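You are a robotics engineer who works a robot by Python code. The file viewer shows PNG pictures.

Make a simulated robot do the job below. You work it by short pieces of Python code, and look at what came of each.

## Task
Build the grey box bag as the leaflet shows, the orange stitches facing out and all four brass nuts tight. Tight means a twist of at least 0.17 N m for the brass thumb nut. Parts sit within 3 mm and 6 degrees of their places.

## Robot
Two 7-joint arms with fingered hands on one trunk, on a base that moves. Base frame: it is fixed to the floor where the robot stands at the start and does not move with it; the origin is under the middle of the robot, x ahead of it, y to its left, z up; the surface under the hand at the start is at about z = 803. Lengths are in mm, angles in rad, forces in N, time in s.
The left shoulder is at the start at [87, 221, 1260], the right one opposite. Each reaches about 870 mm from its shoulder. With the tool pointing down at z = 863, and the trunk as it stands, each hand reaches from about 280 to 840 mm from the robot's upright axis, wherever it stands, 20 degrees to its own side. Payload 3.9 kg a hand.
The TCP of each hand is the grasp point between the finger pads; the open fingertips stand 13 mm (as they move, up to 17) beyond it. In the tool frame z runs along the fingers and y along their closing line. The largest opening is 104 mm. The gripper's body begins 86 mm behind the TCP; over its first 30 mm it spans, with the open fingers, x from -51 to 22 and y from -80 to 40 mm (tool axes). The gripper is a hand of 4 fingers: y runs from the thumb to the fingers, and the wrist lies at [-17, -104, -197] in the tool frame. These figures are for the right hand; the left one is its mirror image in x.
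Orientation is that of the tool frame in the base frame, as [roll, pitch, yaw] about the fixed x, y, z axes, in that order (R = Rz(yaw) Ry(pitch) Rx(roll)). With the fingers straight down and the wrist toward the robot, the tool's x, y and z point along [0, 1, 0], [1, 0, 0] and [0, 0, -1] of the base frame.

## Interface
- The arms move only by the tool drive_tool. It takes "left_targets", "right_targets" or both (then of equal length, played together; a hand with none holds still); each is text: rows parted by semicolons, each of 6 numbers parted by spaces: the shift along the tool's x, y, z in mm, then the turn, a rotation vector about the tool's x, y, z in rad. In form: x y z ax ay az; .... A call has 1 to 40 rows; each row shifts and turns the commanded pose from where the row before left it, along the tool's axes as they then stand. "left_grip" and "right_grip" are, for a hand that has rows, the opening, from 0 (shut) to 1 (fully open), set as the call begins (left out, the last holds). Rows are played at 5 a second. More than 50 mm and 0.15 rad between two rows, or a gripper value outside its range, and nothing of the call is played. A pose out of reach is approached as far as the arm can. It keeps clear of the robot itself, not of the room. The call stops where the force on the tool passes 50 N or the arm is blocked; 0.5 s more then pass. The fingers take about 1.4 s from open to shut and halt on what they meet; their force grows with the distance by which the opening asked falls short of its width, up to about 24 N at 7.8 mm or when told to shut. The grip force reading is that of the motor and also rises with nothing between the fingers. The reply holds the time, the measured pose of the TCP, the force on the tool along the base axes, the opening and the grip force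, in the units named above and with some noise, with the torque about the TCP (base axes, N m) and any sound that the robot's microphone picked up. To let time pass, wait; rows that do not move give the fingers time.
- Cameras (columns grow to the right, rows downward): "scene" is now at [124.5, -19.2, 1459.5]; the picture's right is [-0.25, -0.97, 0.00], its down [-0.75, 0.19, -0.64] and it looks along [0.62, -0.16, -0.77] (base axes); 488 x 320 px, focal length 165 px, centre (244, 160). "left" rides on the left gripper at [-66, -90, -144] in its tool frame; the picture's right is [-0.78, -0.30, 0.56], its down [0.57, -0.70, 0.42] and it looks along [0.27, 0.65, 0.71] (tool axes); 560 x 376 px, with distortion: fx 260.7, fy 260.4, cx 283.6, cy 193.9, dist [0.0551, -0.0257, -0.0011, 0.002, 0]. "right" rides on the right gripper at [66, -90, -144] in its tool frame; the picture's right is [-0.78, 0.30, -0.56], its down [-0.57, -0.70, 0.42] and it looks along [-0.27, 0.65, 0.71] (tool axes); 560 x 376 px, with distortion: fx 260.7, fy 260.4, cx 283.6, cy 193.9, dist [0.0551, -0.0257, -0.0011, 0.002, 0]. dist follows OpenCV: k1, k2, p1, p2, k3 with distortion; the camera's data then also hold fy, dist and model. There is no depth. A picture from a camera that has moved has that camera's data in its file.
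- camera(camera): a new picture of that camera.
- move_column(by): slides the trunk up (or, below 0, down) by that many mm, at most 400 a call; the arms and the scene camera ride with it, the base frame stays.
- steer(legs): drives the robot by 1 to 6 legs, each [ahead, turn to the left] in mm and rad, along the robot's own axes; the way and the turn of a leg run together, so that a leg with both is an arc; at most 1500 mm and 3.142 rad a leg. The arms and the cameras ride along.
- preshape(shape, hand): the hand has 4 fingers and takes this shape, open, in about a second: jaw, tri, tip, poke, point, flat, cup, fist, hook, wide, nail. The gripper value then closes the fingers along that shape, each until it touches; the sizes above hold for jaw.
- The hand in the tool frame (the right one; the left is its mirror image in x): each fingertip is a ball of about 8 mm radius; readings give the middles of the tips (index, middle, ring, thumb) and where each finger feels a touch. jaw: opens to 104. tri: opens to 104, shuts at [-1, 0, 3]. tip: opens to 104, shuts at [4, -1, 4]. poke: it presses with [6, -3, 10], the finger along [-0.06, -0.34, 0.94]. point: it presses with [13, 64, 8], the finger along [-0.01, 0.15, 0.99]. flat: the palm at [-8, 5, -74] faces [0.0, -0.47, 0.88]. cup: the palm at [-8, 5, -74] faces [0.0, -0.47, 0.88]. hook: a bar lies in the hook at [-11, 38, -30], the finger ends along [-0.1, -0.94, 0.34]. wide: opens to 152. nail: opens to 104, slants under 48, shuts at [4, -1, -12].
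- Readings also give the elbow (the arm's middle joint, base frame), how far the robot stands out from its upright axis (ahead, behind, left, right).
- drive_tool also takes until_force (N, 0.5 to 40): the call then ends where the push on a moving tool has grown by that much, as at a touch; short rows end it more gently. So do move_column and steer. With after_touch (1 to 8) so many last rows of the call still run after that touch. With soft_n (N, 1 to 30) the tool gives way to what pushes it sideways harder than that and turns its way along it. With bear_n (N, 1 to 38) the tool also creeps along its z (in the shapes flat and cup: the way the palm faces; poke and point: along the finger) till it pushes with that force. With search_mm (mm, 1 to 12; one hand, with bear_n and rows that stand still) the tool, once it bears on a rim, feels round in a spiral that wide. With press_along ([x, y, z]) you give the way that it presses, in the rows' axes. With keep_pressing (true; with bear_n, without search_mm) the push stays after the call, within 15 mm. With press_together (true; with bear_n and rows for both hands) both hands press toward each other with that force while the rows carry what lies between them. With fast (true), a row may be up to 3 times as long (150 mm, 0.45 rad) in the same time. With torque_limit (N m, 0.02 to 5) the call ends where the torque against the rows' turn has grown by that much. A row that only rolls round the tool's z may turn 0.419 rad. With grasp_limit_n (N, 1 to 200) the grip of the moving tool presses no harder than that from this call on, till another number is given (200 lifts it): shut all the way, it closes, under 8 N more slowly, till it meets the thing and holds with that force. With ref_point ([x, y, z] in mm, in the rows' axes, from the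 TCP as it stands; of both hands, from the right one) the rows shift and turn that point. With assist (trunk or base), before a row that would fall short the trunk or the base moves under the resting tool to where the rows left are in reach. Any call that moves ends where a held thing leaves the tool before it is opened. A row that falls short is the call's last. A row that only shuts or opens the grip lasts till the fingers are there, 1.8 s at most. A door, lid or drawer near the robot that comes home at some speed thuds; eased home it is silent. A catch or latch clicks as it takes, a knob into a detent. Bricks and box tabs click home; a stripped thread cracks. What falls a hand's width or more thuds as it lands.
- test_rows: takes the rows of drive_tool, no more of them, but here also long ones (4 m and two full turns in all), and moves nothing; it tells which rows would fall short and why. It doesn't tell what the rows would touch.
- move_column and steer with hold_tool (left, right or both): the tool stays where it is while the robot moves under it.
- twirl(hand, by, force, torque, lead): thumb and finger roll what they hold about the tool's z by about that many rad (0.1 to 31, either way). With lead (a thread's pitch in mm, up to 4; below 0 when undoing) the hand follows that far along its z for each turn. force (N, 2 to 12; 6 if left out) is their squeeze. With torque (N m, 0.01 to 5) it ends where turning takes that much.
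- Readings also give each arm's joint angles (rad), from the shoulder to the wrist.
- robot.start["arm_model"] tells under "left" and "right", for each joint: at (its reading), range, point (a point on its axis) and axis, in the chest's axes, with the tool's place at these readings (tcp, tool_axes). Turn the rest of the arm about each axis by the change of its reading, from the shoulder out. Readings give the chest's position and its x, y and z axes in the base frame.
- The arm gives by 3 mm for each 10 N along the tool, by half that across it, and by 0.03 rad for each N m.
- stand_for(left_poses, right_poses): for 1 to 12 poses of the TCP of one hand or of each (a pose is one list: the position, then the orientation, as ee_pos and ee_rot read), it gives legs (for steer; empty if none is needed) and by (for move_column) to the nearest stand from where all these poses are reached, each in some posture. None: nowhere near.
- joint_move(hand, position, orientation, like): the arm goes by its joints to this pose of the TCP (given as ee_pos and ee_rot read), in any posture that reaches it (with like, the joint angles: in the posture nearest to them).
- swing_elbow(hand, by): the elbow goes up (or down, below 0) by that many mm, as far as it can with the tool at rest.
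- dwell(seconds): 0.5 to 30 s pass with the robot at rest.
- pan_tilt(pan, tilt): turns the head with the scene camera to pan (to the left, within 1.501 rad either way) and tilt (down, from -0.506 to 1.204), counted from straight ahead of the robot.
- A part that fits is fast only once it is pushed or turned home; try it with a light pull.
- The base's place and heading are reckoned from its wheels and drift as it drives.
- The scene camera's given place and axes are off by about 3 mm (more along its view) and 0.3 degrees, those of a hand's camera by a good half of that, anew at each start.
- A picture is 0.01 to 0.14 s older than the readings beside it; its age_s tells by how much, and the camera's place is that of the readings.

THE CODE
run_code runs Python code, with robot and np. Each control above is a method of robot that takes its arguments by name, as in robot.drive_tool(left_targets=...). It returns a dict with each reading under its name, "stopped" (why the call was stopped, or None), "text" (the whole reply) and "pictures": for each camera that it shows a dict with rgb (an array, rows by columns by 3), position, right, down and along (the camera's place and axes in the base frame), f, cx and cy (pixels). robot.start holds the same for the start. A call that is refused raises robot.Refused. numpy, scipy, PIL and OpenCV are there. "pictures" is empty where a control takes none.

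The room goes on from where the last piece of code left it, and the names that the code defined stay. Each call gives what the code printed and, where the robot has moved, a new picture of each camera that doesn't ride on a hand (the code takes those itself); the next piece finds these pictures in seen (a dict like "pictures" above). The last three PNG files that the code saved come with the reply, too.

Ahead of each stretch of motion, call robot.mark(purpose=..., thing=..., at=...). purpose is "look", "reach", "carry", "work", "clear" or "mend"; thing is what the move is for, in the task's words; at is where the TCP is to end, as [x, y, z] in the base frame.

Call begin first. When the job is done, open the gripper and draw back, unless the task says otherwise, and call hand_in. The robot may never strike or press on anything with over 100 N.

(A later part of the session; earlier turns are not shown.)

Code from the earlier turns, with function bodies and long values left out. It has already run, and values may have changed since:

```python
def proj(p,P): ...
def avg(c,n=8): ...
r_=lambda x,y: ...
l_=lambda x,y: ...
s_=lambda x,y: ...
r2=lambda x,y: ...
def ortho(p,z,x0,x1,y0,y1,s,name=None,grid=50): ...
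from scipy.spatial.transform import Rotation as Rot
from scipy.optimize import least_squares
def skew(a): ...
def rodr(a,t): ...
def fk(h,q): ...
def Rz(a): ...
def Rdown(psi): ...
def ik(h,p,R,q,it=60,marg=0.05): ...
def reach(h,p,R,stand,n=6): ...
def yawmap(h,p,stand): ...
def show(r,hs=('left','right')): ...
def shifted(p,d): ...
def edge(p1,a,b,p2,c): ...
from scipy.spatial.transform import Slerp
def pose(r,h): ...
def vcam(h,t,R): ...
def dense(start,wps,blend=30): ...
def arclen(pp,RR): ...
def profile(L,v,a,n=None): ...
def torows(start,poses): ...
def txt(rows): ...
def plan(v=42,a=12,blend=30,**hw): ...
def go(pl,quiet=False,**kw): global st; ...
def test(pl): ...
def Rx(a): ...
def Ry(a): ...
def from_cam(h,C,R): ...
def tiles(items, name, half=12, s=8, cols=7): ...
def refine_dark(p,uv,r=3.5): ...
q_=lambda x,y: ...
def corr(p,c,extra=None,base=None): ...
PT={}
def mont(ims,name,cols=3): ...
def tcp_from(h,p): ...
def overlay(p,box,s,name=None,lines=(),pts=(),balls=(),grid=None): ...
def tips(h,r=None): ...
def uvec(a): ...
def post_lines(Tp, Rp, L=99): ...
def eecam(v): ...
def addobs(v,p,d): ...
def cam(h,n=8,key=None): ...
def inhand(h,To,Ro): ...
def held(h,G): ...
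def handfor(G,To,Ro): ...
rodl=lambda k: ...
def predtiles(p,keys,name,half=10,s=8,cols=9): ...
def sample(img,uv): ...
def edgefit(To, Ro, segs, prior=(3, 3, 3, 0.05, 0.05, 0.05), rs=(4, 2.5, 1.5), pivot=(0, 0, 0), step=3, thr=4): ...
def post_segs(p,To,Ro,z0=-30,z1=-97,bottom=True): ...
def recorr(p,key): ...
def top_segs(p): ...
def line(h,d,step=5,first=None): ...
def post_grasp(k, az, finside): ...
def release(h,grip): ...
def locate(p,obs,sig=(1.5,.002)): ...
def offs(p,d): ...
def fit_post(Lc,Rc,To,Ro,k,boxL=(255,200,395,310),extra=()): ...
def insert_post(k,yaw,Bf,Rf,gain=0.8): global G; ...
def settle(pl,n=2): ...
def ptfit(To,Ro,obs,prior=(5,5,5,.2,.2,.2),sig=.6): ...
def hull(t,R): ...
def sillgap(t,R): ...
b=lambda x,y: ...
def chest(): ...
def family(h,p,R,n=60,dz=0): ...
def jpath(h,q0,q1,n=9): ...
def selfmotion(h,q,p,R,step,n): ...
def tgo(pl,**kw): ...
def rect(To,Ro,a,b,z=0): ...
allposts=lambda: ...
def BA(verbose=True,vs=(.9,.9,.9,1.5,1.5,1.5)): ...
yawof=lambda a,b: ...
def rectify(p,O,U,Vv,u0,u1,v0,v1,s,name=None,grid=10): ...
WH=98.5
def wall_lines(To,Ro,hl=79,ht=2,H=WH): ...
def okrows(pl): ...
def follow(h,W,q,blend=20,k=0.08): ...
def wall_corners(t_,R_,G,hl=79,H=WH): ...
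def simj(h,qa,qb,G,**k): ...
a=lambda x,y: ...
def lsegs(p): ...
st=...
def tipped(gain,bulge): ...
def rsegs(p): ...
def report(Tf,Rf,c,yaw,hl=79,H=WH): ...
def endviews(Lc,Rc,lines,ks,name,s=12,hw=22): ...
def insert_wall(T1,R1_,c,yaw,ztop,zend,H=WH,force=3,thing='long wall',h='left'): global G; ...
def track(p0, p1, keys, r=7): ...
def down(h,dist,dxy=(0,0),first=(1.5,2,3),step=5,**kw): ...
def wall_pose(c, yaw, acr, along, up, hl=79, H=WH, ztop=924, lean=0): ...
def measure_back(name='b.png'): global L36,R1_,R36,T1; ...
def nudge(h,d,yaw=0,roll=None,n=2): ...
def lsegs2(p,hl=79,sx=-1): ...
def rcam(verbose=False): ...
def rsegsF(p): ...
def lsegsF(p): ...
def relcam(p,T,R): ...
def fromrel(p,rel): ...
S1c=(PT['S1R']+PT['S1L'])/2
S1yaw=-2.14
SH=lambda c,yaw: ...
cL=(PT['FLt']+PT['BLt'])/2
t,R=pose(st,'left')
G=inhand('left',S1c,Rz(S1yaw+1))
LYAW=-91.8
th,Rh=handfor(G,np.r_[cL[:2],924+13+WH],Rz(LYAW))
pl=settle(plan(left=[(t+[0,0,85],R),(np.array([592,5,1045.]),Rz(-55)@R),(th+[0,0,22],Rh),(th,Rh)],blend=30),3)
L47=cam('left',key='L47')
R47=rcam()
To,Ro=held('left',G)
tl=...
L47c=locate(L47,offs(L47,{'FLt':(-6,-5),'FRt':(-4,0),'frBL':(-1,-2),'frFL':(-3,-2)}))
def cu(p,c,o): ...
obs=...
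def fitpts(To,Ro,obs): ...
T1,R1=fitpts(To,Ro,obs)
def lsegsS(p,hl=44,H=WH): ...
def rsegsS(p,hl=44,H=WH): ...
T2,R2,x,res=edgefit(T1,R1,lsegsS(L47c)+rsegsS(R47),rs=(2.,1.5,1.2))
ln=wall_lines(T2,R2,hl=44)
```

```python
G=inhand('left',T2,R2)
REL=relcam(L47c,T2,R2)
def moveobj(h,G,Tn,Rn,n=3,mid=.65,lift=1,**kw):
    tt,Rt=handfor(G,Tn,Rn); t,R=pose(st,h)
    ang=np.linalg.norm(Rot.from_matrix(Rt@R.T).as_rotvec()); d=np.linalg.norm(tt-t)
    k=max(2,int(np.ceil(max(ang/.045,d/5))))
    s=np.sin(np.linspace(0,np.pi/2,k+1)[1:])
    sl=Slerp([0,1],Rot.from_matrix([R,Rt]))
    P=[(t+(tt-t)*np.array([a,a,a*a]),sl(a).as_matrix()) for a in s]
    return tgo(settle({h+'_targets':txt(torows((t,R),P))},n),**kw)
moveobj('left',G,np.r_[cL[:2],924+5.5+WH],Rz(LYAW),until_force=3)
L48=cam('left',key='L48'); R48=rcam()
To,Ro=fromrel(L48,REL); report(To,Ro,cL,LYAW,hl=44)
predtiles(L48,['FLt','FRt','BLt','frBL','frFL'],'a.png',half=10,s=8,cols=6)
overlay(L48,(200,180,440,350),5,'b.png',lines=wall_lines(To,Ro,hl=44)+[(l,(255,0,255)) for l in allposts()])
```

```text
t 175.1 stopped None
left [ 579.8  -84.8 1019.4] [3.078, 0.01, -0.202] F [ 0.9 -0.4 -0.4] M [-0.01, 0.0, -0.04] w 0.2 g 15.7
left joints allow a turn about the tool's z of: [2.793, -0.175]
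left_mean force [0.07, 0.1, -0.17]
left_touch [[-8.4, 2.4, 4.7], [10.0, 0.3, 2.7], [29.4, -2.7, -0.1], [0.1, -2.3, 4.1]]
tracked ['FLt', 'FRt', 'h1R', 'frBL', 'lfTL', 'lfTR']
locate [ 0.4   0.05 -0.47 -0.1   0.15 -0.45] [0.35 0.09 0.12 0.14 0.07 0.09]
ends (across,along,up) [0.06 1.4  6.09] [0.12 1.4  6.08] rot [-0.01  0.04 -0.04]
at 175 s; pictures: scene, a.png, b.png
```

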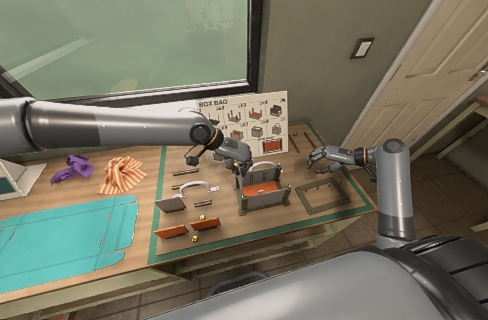

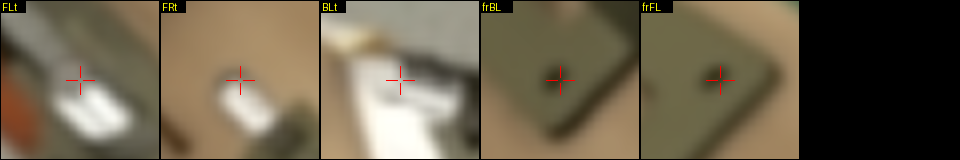

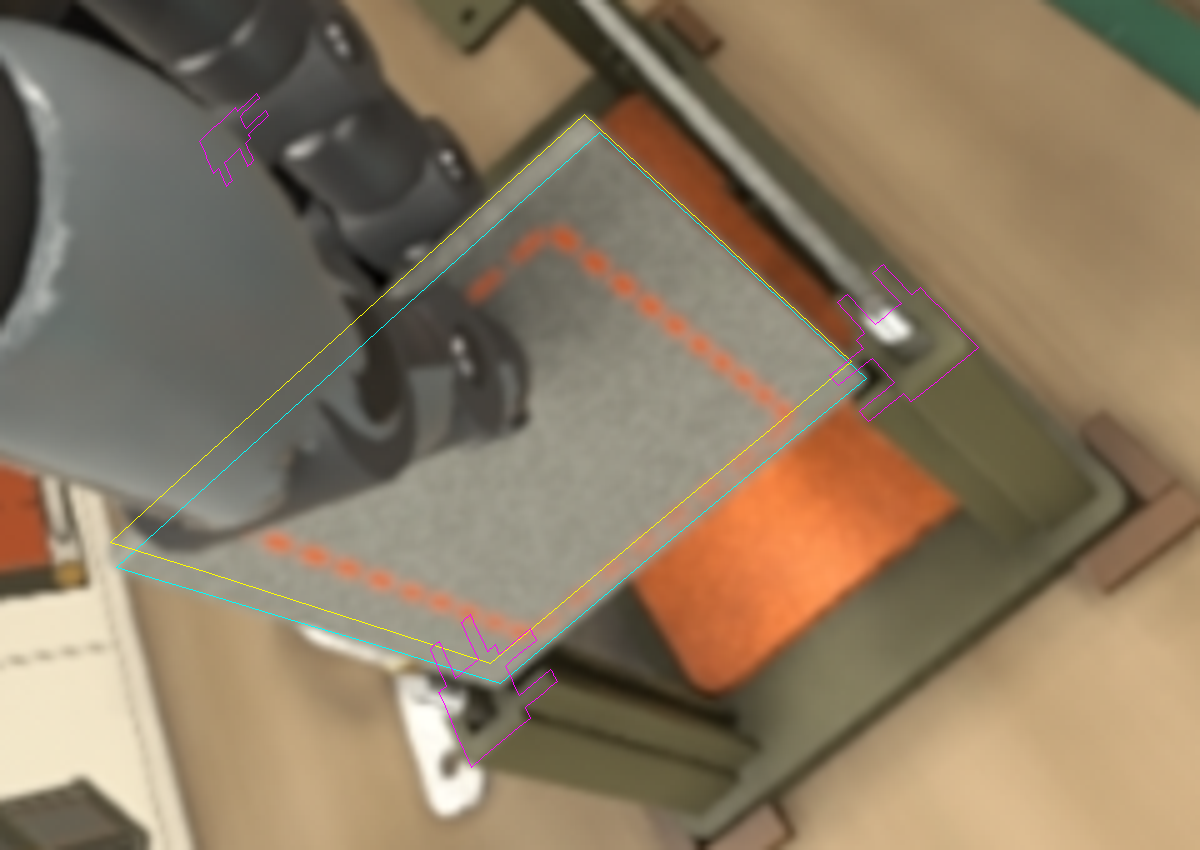

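```python
L48c=locate(L48,offs(L48,{'FLt':(-12,-3),'FRt':(-8,1),'frBL':(-3,1),'frFL':(-6,-2)}))
To,Ro=fromrel(L48c,REL); report(To,Ro,cL,LYAW,hl=44)
T2,R2,x,res=edgefit(To,Ro,lsegsS(L48c)+rsegsS(R48),rs=(2.,1.5,1.2)); print(res); report(T2,R2,cL,LYAW,hl=44)
endviews(L48c,R48,wall_lines(T2,R2,hl=44)+[(l,(255,0,255)) for l in allposts()],('FL','BL'),'a.png')
endviews(L48c,R48,[],('FL','BL'),'b.png')
```

```text
locate [-0.69  0.86 -0.31  0.15 -0.24 -0.49] [0.08 0.21 0.29 0.24]
ends (across,along,up) [-0.81  0.68  5.77] [-0.7   0.68  5.78] rot [ 0.01  0.05 -0.07]
[(7, -0.16), (7, -0.09), (21, 0.2), (18, -0.59), (28, -0.06), (22, -0.21), (12, 1.08), (18, -0.34)]
ends (across,along,up) [-0.26  0.83  4.35] [-1.36  0.82  4.55] rot [0.13 0.55 0.71]
at 175 s; pictures: a.png, b.png
```

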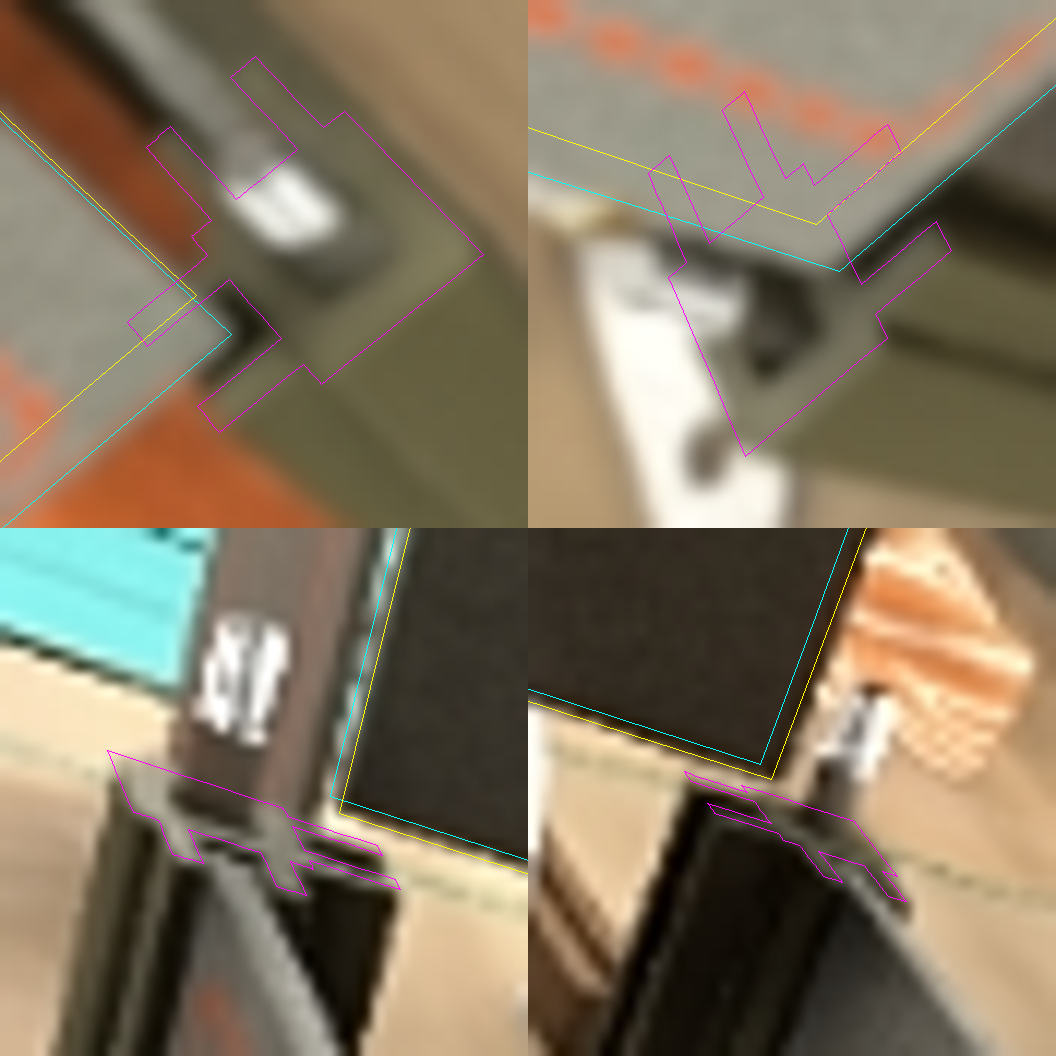

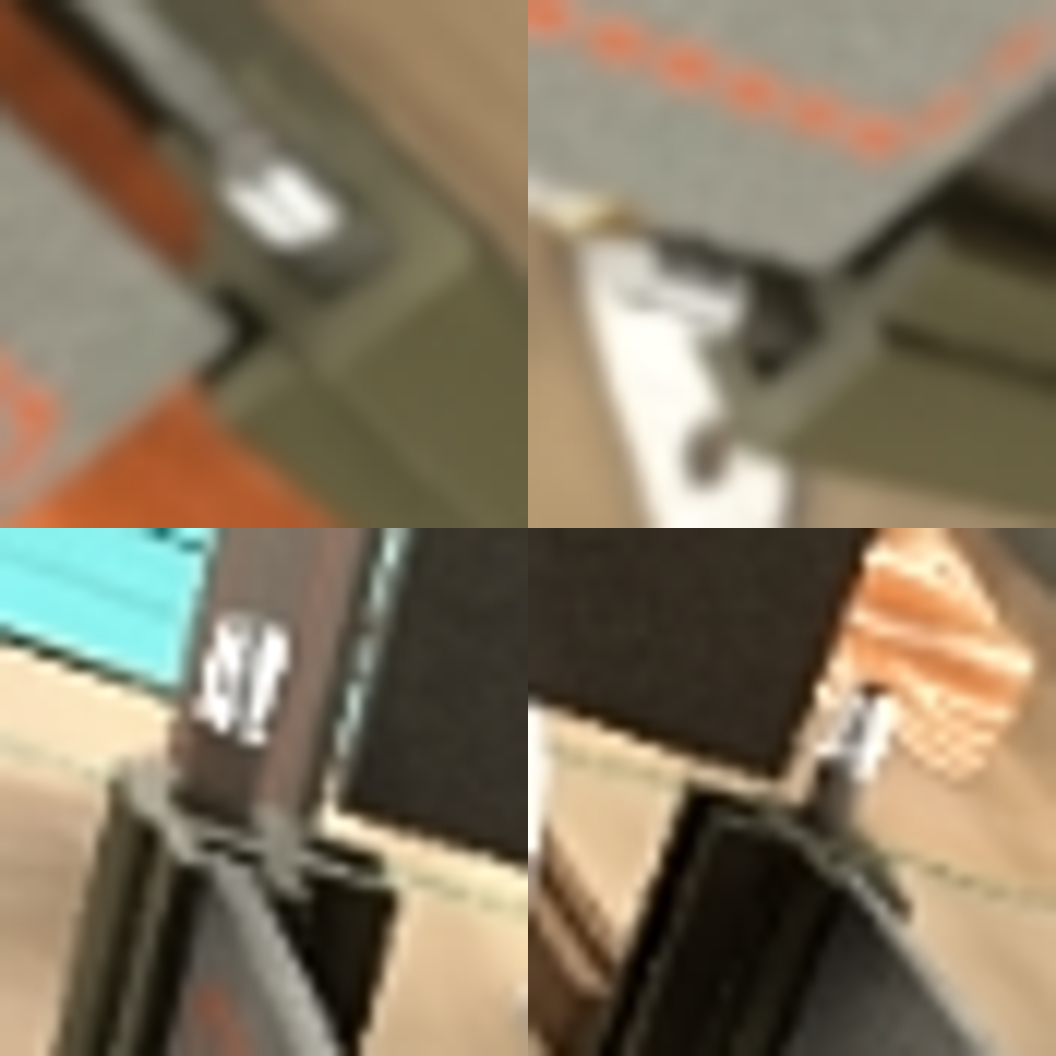

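```python
REL=relcam(L48c,T2,R2)
t,R=pose(st,'left')
d=Rz(LYAW)@np.array([0.7,-0.7,0]); Rn=Rz(-.5)@R
P=[(t+d-[0,0,z],Rn) for z in (1.5,2.5,3.5,5.5,8)]
go(settle({'left_targets':txt(torows((t,R),P))},2),until_force=3)
L49=cam('left'); R49=rcam()
L49c=locate(L49,track(L48c,L49,['FLt','FRt','frBL','frFL']))
To,Ro=fromrel(L49c,REL); report(To,Ro,cL,LYAW,hl=44)
T3,R3,x,res=edgefit(To,Ro,lsegsS(L49c)+rsegsS(R49),rs=(2.,1.5,1.2)); print(res); report(T3,R3,cL,LYAW,hl=44)
endviews(L49c,R49,[],('FL','BL'),'b.png')
```

```text
t 176.7 stopped None
left [ 578.4  -86.7 1011.9] [3.077, 0.007, -0.213] F [-1.3 -0.3  2.5] M [-0.02, -0.04, 0.0] w 0.2 g 16.5
left joints allow a turn about the tool's z of: [2.793, -0.175]
left_mean force [-0.61, -0.09, 2.3]
left_touch [[-7.8, 3.5, 5.4], [9.8, 0.3, 2.1], [29.2, -1.5, -1.4], [-0.7, -1.9, 4.0]]
tracked ['FLt', 'FRt', 'BRt', 'h1R', 'frBL', 'lfTL', 'lfTR']
locate [ 0.2  -0.02 -0.32 -0.09  0.21 -0.34] [0.17 0.15 0.61 0.15 0.25 0.16 0.07]
tracked ['FLt', 'FRt', 'frBL', 'frFL']
locate [-0.86  0.4  -0.23 -0.16  0.06  0.31] [0.09 0.11 0.12 0.13]
ends (across,along,up) [ 1.97 -0.41 -3.12] [ 1.77 -0.41 -2.71] rot [0.27 0.45 0.13]
[(7, -0.26), (7, -0.02), (20, -0.0), (15, -0.6), (28, -0.06), (22, -0.14), (11, 0.94), (22, -0.27)]
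ends (across,along,up) [ 0.62  2.9  -2.79] [2.46 2.82 0.5 ] rot [ 2.14  0.3  -1.18]
at 177 s; pictures: scene, b.png
```

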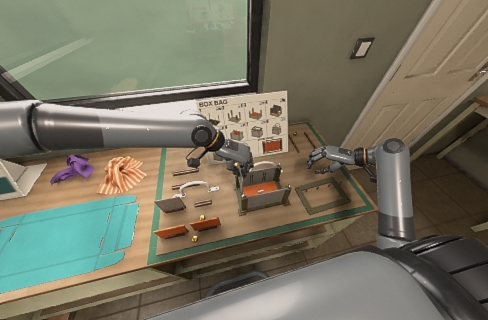

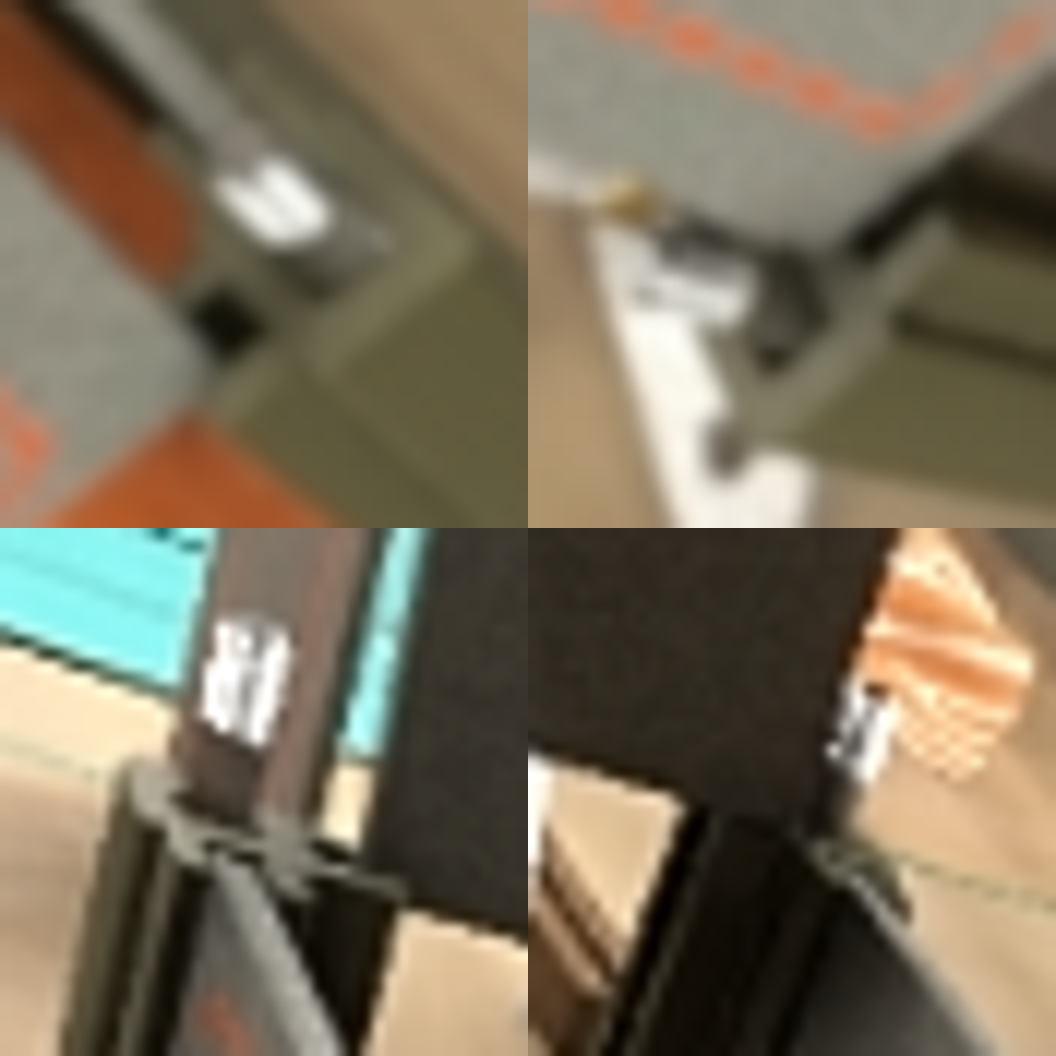

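```python
G=inhand('left',T3,R3); REL=relcam(L49c,T3,R3)
Tn,Rn=wall_pose(cL,LYAW,(0.,0.2),0.3,(-0.8,1.0),hl=44)
tt,Rt=handfor(G,Tn,Rn); print(tt-pose(st,'left')[0])
moveobj('left',G,Tn,Rn,n=2)
def meas(Lprev,keys,c,yaw,hl=44,ls=None,rs_=None,ks=('FL','BL'),H=WH):
    global REL,Lm,Rm,Tm,Rom
    L=cam('left'); Rm=rcam(); Lm=locate(L,track(Lprev,L,keys))
    To,Ro=fromrel(Lm,REL); report(To,Ro,c,yaw,hl=hl,H=H)
    Tm,Rom,x,res=edgefit(To,Ro,(ls or lsegsS)(Lm)+(rs_ or rsegsS)(Rm),rs=(2.5,1.5,1.2)); print(res); report(Tm,Rom,c,yaw,hl=hl,H=H)
    if ks: endviews(Lm,Rm,[],ks,'b.png')
meas(L49c,['FLt','FRt','frBL','frFL'],cL,LYAW)
```

```text
[-1.01  1.72  1.43]
t 178.0 stopped None
left [ 577.3  -84.3 1013. ] [3.066, 0.023, -0.198] F [-0.7  0.5  1.3] M [-0.02, -0.04, 0.01] w 0.2 g 16.4
left joints allow a turn about the tool's z of: [2.793, -0.175]
left_mean force [-0.45, 0.07, 1.65]
left_touch [[-8.0, 3.0, 4.9], [10.0, -1.1, 2.7], [28.3, -1.9, -0.6], [0.2, -2.6, 4.3]]
tracked ['FLt', 'FRt', 'h1R', 'frBL', 'lfTL', 'lfTR']
locate [ 0.27  0.07 -0.45 -0.12  0.23 -0.45] [0.25 0.01 0.09 0.21 0.03 0.06]
tracked ['FLt', 'FRt', 'frBL', 'frFL']
locate [ 0.07  0.05 -0.32  0.54  0.06 -0.37] [0.07 0.04 0.07 0.08]
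ends (across,along,up) [-0.37  1.   -1.29] [0.17 0.98 0.44] rot [ 1.13 -0.13 -0.35]
[(7, -0.1), (7, -0.11), (20, 0.05), (10, -1.04), (28, -0.06), (22, -0.15), (18, 0.76), (21, -0.53)]
ends (across,along,up) [ 1.08  2.75 -2.91] [2.31 2.68 0.47] rot [ 2.2  -0.68 -0.83]
at 178 s; pictures: scene, b.png
```

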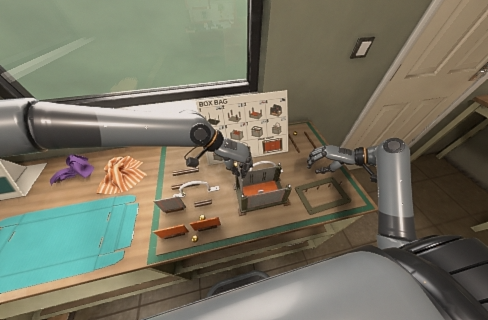

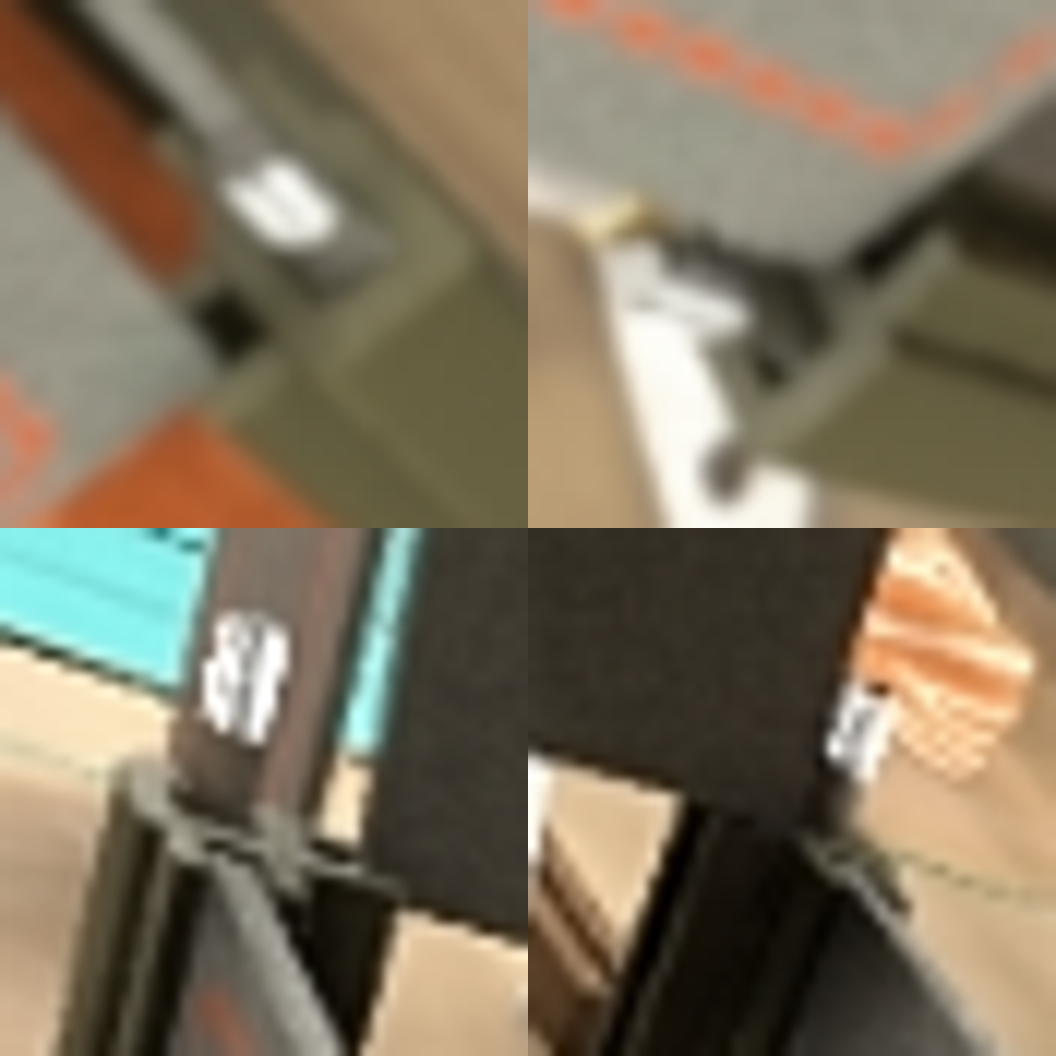

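```python
REL=relcam(Lm,Tm,Rom)
nudge('left',[0,0,3.0],n=3)
meas(Lm,['FLt','FRt','frBL','frFL'],cL,LYAW)
```

```text
t 178.8 stopped None
left [ 578.2  -85.6 1015.3] [3.068, 0.027, -0.198] F [ 0.4 -0.4 -1.1] M [-0.01, -0.01, 0.0] w 0.2 g 16.0
left joints allow a turn about the tool's z of: [2.793, -0.175]
left_mean force [-0.2, 0.12, -0.27]
left_touch [[-8.3, 3.2, 5.2], [10.5, 0.7, 1.4], [29.1, -1.0, -1.2], [1.0, -2.3, 3.0]]
tracked ['FLt', 'FRt', 'BRt', 'h1R', 'frBL', 'lfTL', 'lfTR']
locate [ 0.42 -0.08 -0.35 -0.06  0.1  -0.39] [0.3  0.18 0.62 0.09 0.27 0.15 0.15]
tracked ['FLt', 'FRt', 'frBL', 'frFL']
locate [-0.7   1.24 -0.57  0.04  0.04  0.12] [0.11 0.12 0.12 0.14]
ends (across,along,up) [ 1.06  2.62 -0.69] [2.25 2.55 2.37] rot [ 2.   -0.56 -0.8 ]
[(7, -0.17), (7, -0.07), (21, 0.23), (14, -0.62), (28, 0.01), (22, -0.18), (14, 1.03), (22, -0.32)]
ends (across,along,up) [-0.16  1.28 -0.43] [3.32 1.19 1.58] rot [ 1.31 -0.35 -2.27]
at 179 s; pictures: scene, b.png
```

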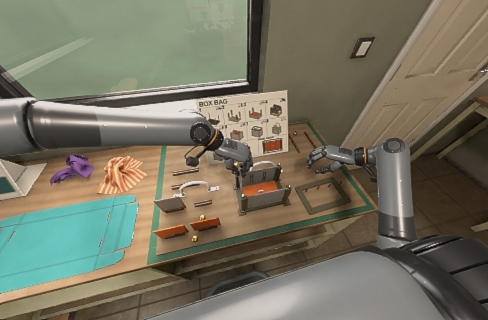

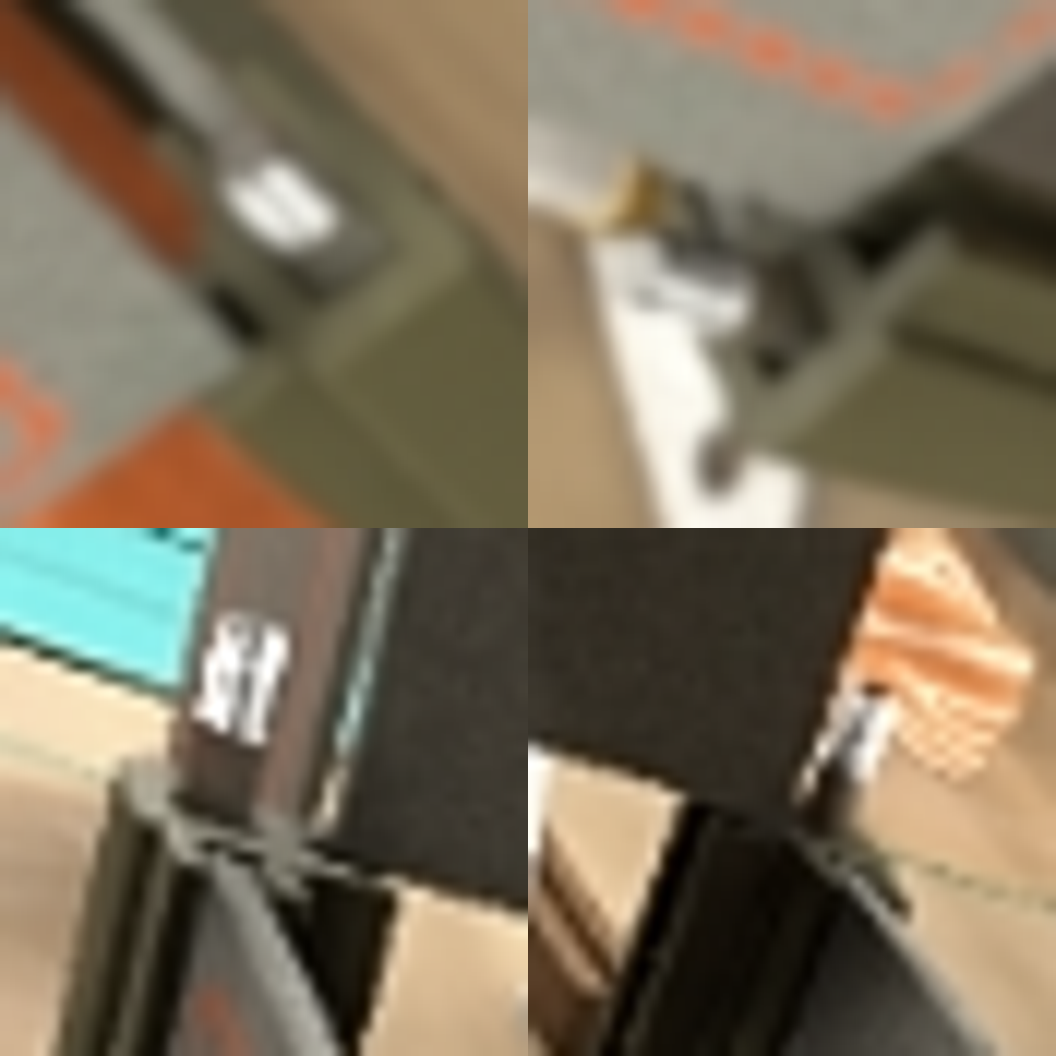

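```python
G=inhand('left',Tm,Rom); REL=relcam(Lm,Tm,Rom)
Tn,Rn=wall_pose(cL,LYAW,(0.,0.),0.3,(-0.3,1.7),hl=44,lean=-.3)
tt,Rt=handfor(G,Tn,Rn); print(tt-pose(st,'left')[0])
moveobj('left',G,Tn,Rn,n=2)
meas(Lm,['FLt','FRt','frBL','frFL'],cL,LYAW)
```

```text
[-0.93  1.1   0.13]
t 179.8 stopped None
left [ 576.2  -83.6 1015.2] [3.066, 0.027, -0.156] F [-1.1 -1.  -0.2] M [0.0, 0.01, 0.0] w 0.2 g 15.5
left joints allow a turn about the tool's z of: [2.967, -0.175]
left_mean force [0.2, -0.12, -0.61]
left_touch [[-8.7, 2.7, 5.3], [10.4, 1.2, 1.7], [29.2, -1.2, -1.8], [0.8, -1.1, 3.5]]
tracked ['FLt', 'FRt', 'h1R', 'frBL', 'lfTL', 'lfTR']
locate [ 0.48  0.12 -0.51 -0.11  0.12 -0.52] [0.41 0.07 0.07 0.2  0.09 0.06]
tracked ['FLt', 'FRt', 'frBL', 'frFL']
locate [ 0.11 -0.17 -0.58  0.8   0.29  0.17] [0.11 0.27 0.16 0.12]
ends (across,along,up) [ 0.67  0.05 -0.62] [0.44 0.03 1.34] rot [ 1.28 -0.42  0.14]
[(7, -0.1), (7, -0.03), (21, 0.48), (18, -0.38), (28, -0.02), (21, -0.06), (20, 0.69), (15, -0.15)]
ends (across,along,up) [ 0.52  0.42 -0.66] [0.34 0.39 1.42] rot [ 1.36 -0.32  0.11]
at 180 s; pictures: scene, b.png
```

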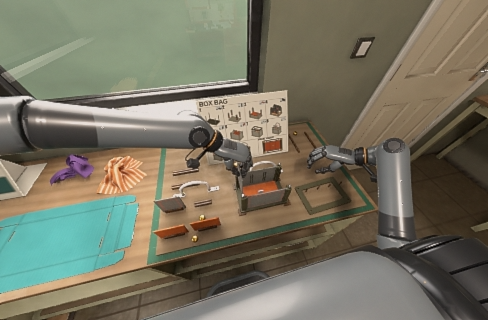

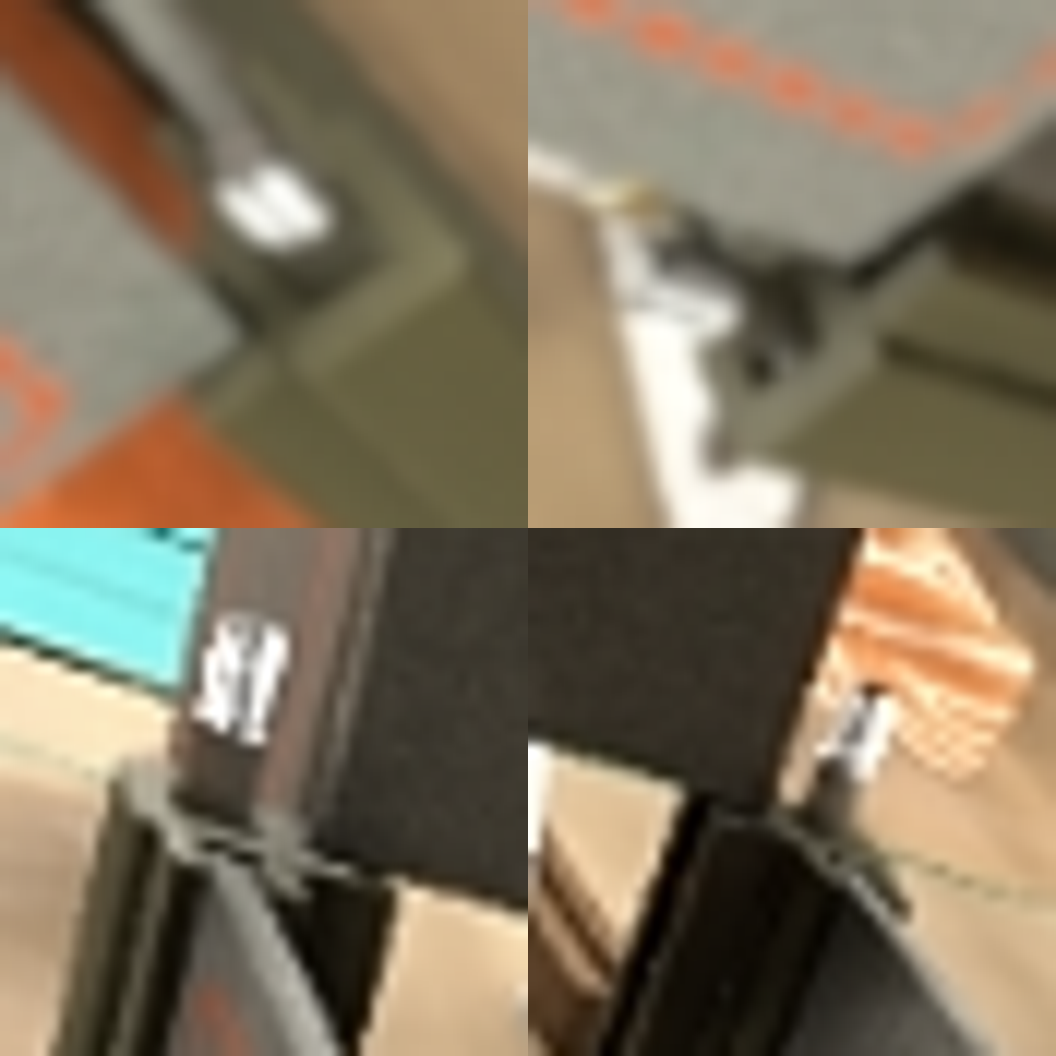

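```python
REL=relcam(Lm,Tm,Rom)
t,R=pose(st,'left'); d=Rz(LYAW)@np.array([-0.5,0,0])
P=[(t+d-[0,0,z],R) for z in (1.2,2.6,4.2)]
go(settle({'left_targets':txt(torows((t,R),P))},2),until_force=2)
meas(Lm,['FLt','FRt','frBL','frFL'],cL,LYAW)
```

```text
t 181.3 stopped stopped in row 5 (left hand): the force on the tool changed by as much as was asked; the commanded pose now lies on the row's line, as far along as the tool got
left [ 575.3  -83.4 1012.8] [3.066, 0.026, -0.155] F [-0.7  0.7  0.6] M [-0.03, -0.05, 0.01] w 0.2 g 15.8
left joints allow a turn about the tool's z of: [2.967, -0.175]
stopped in row 5 (left hand): the force on the tool changed by as much as was asked; the commanded pose now lies on the row's line, as far along as the tool got
left_mean force [-0.91, -0.06, 1.45]
left_touch [[-8.4, 2.3, 5.4], [11.6, 1.1, 2.1], [28.6, -1.1, -0.6], [1.2, -1.9, 3.3]]
tracked ['FLt', 'FRt', 'h1R', 'frBL', 'lfTL', 'lfTR']
locate [ 0.29  0.12 -0.37 -0.17  0.05 -0.52] [0.45 0.1  0.08 0.19 0.1  0.04]
tracked ['FLt', 'FRt', 'frBL', 'frFL']
locate [ 0.6   0.3  -0.05  0.61  0.11 -0.88] [0.16 0.11 0.12 0.19]
ends (across,along,up) [-0.04  0.01 -2.54] [-0.21 -0.02 -0.35] rot [ 1.42 -0.34  0.1 ]
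[(7, 0.01), (1, 0.02), (20, 0.32), (18, -0.49), (28, -0.05), (22, -0.1), (21, 0.61), (18, -0.33)]
ends (across,along,up) [-0.6   1.08 -2.52] [1.38 0.99 1.03] rot [ 2.31 -0.59 -1.32]
at 181 s; pictures: scene, b.png
```

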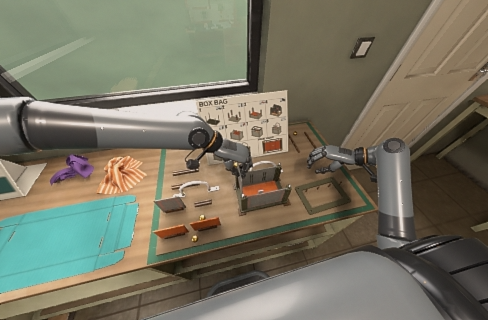

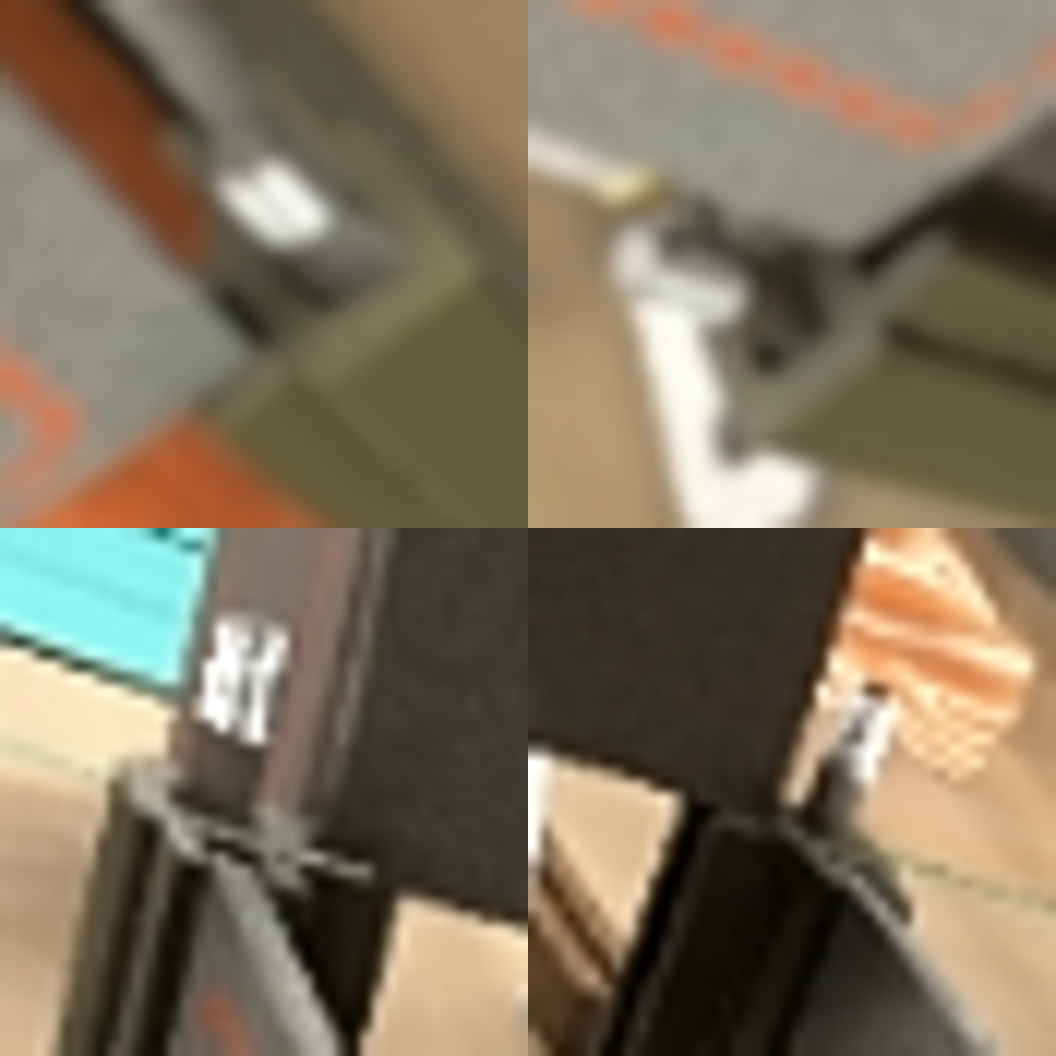

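```python
def ends_ortho(p,z,ks,name,s=22,hw=20,lines=None):
    ims=[]
    for k in ks:
        c=PT[k+'t'][:2]
        ims.append(ortho(p,z,c[0]-hw,c[0]+hw,c[1]-hw*.7,c[1]+hw*.7,s,None,grid=5))
    mont(ims,name,2)
Lx=dict(Lm); Lx['rgb']=avg('left',24)['rgb']
ends_ortho(Lx,924.5,('FL','BL'),'a.png')
print(PT['FLt'],PT['BLt'])
```

```text
[534.5  -84.03 943.22] [640.56 -87.15 942.96]
at 181 s; pictures: a.png
```

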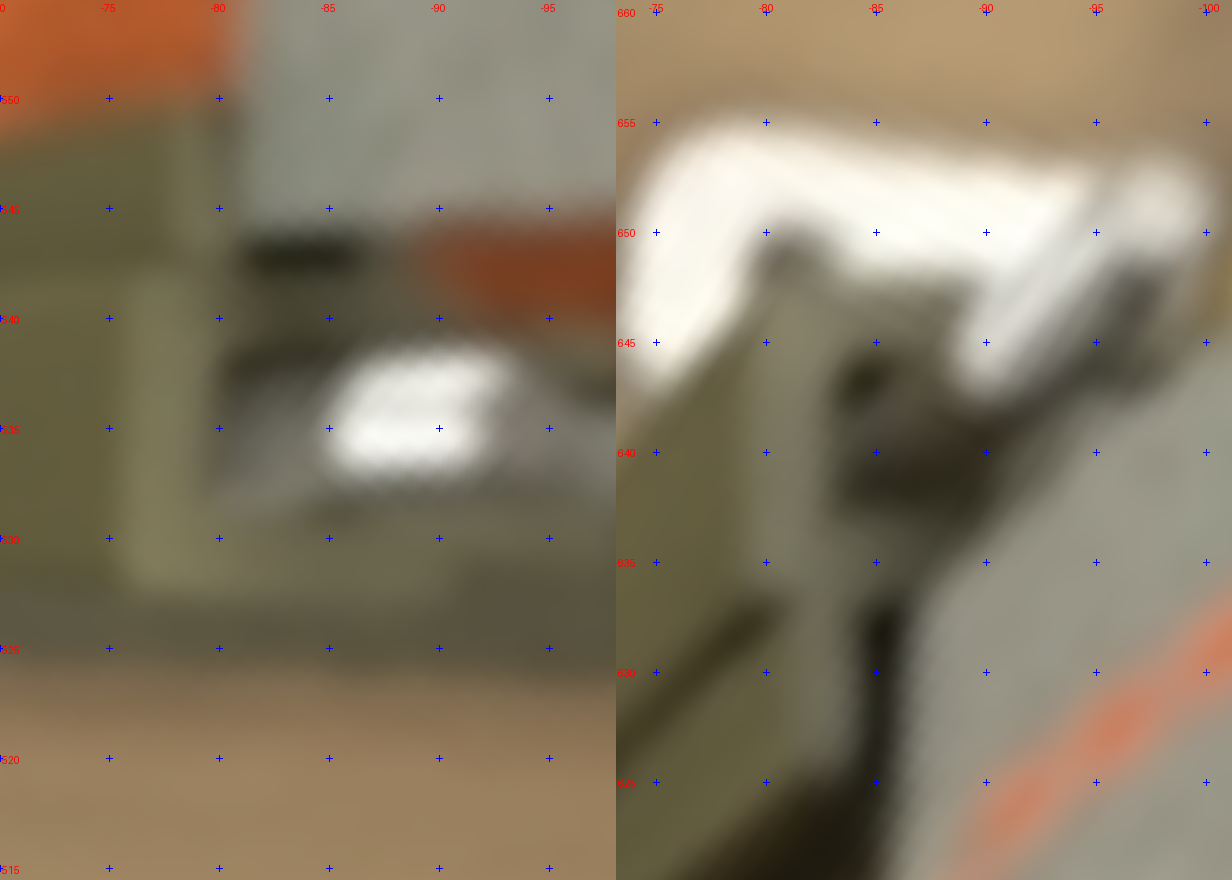

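```python
G=inhand('left',Tm,Rom); REL=relcam(Lm,Tm,Rom)
Tn,Rn=wall_pose(cL,LYAW,(-.3,-.9),-0.2,(-1.0,2.2),hl=44,lean=-.3)
tt,Rt=handfor(G,Tn,Rn); print(tt-pose(st,'left')[0])
moveobj('left',G,Tn,Rn,n=2)
meas(Lm,['FLt','FRt','frBL','frFL'],cL,LYAW,ks=None)
ends_ortho(Lm,924.5,('FL','BL'),'a.png')
```

```text
[-0.93  0.18  1.41]
t 182.1 stopped None
left [ 576.2  -83.  1013.2] [3.069, 0.035, -0.124] F [ 0.3  0.5 -0.1] M [0.0, -0.01, 0.04] w 0.2 g 15.7
left joints allow a turn about the tool's z of: [2.967, -0.175]
left_mean force [0.11, -0.38, -0.24]
left_touch [[-7.4, 2.3, 4.8], [11.1, 1.6, 2.7], [29.4, -1.2, 0.6], [0.8, -1.9, 4.5]]
tracked ['FRt', 'h1R', 'frBL', 'lfTL', 'lfTR']
locate [ 0.42  0.01 -0.42 -0.12  0.13 -0.22] [0.1  0.16 0.08 0.03 0.09]
tracked ['FLt', 'FRt', 'frBL', 'frFL']
locate [-0.5   0.53  0.37 -0.63  0.43 -0.85] [0.14 0.09 0.2  0.07]
ends (across,along,up) [-0.33  0.08 -1.3 ] [-1.06  0.03  1.46] rot [ 1.8  -0.44  0.46]
[(7, -0.18), (7, 0.27), (19, 0.17), (13, -0.78), (28, -0.02), (22, -0.01), (21, 0.51), (16, -0.3)]
ends (across,along,up) [-0.63 -1.66 -0.6 ] [-0.96 -1.67  0.54] rot [ 0.74 -0.58  0.21]
at 182 s; pictures: scene, a.png
```

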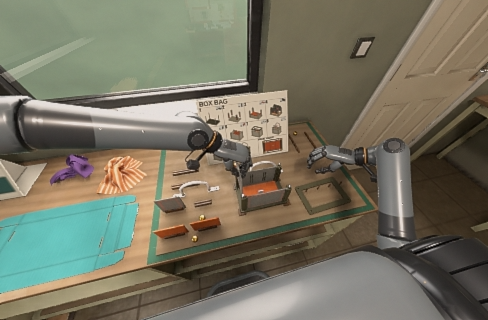

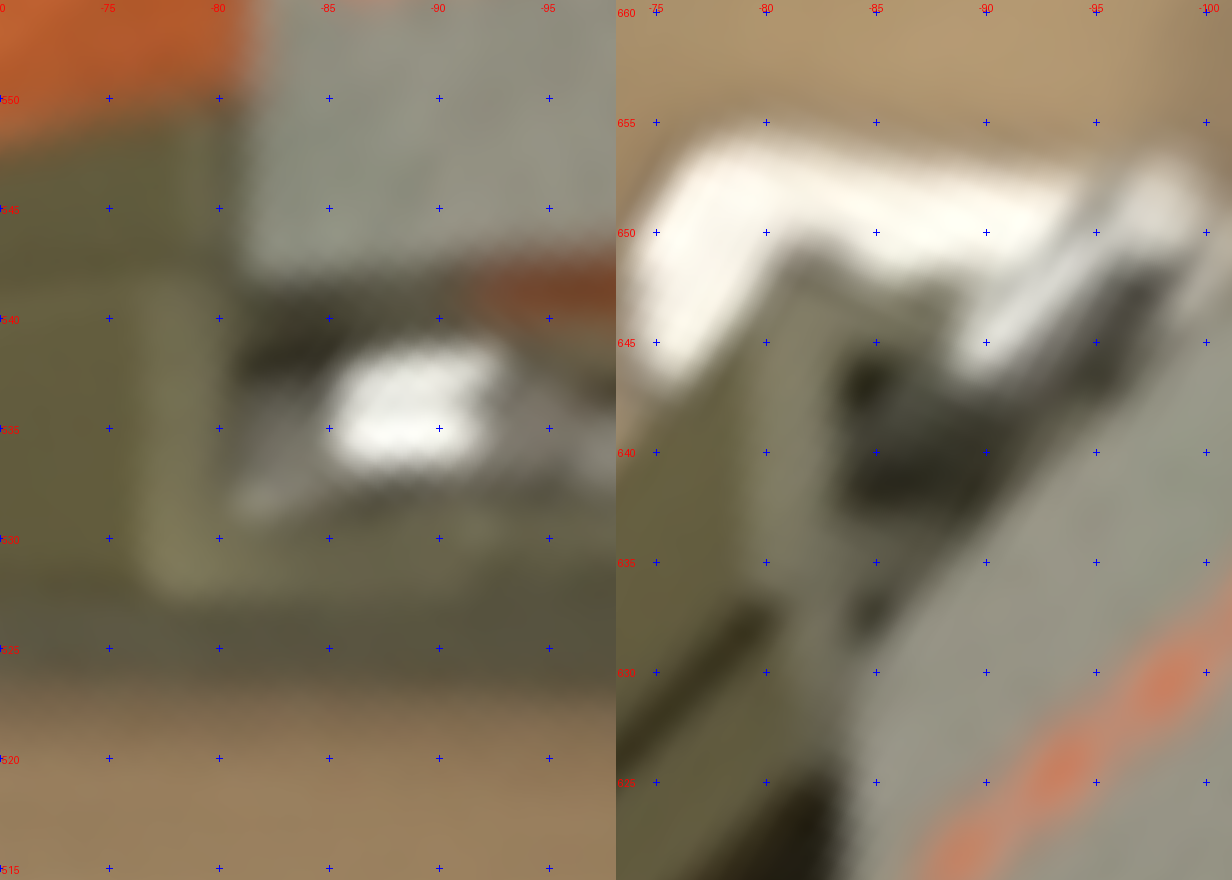

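```python
REL=relcam(Lm,Tm,Rom)
t,R=pose(st,'left'); d=Rz(LYAW)@np.array([0.3,0.5,0])
P=[(t+d-[0,0,z],R) for z in (1.5,3.5,6)]
go(settle({'left_targets':txt(torows((t,R),P))},1),until_force=2.5)
meas(Lm,['FLt','FRt','frBL','frFL'],cL,LYAW)
```

```text
t 183.2 stopped None
left [ 575.6  -84.4 1008.1] [3.069, 0.035, -0.124] F [-0.2  0.5 -0.8] M [0.0, 0.01, -0.01] w 0.2 g 15.7
left joints allow a turn about the tool's z of: [2.967, -0.175]
left_touch [[-8.4, 2.4, 5.0], [10.5, 0.5, 1.2], [29.4, -1.6, 0.1], [1.4, -1.9, 3.7]]
tracked ['FRt', 'h1R', 'frBL', 'lfTL', 'lfTR']
locate [ 0.32  0.03 -0.37 -0.13  0.05 -0.18] [0.09 0.22 0.09 0.04 0.09]
tracked ['FLt', 'FRt', 'frBL', 'frFL']
locate [ 0.25  0.92 -0.66  0.36  0.51 -0.74] [0.1  0.16 0.18 0.16]
ends (across,along,up) [ 0.16 -1.49 -6.84] [-0.18 -1.5  -5.71] rot [ 0.74 -0.52  0.21]
[(7, -0.08), (7, 0.11), (20, 0.16), (10, -0.71), (28, -0.03), (21, -0.07), (20, 0.51), (19, -0.24)]
ends (across,along,up) [-0.21 -1.31 -7.  ] [-0.22 -1.32 -5.59] rot [ 0.92 -0.19  0.01]
at 183 s; pictures: scene, b.png
```

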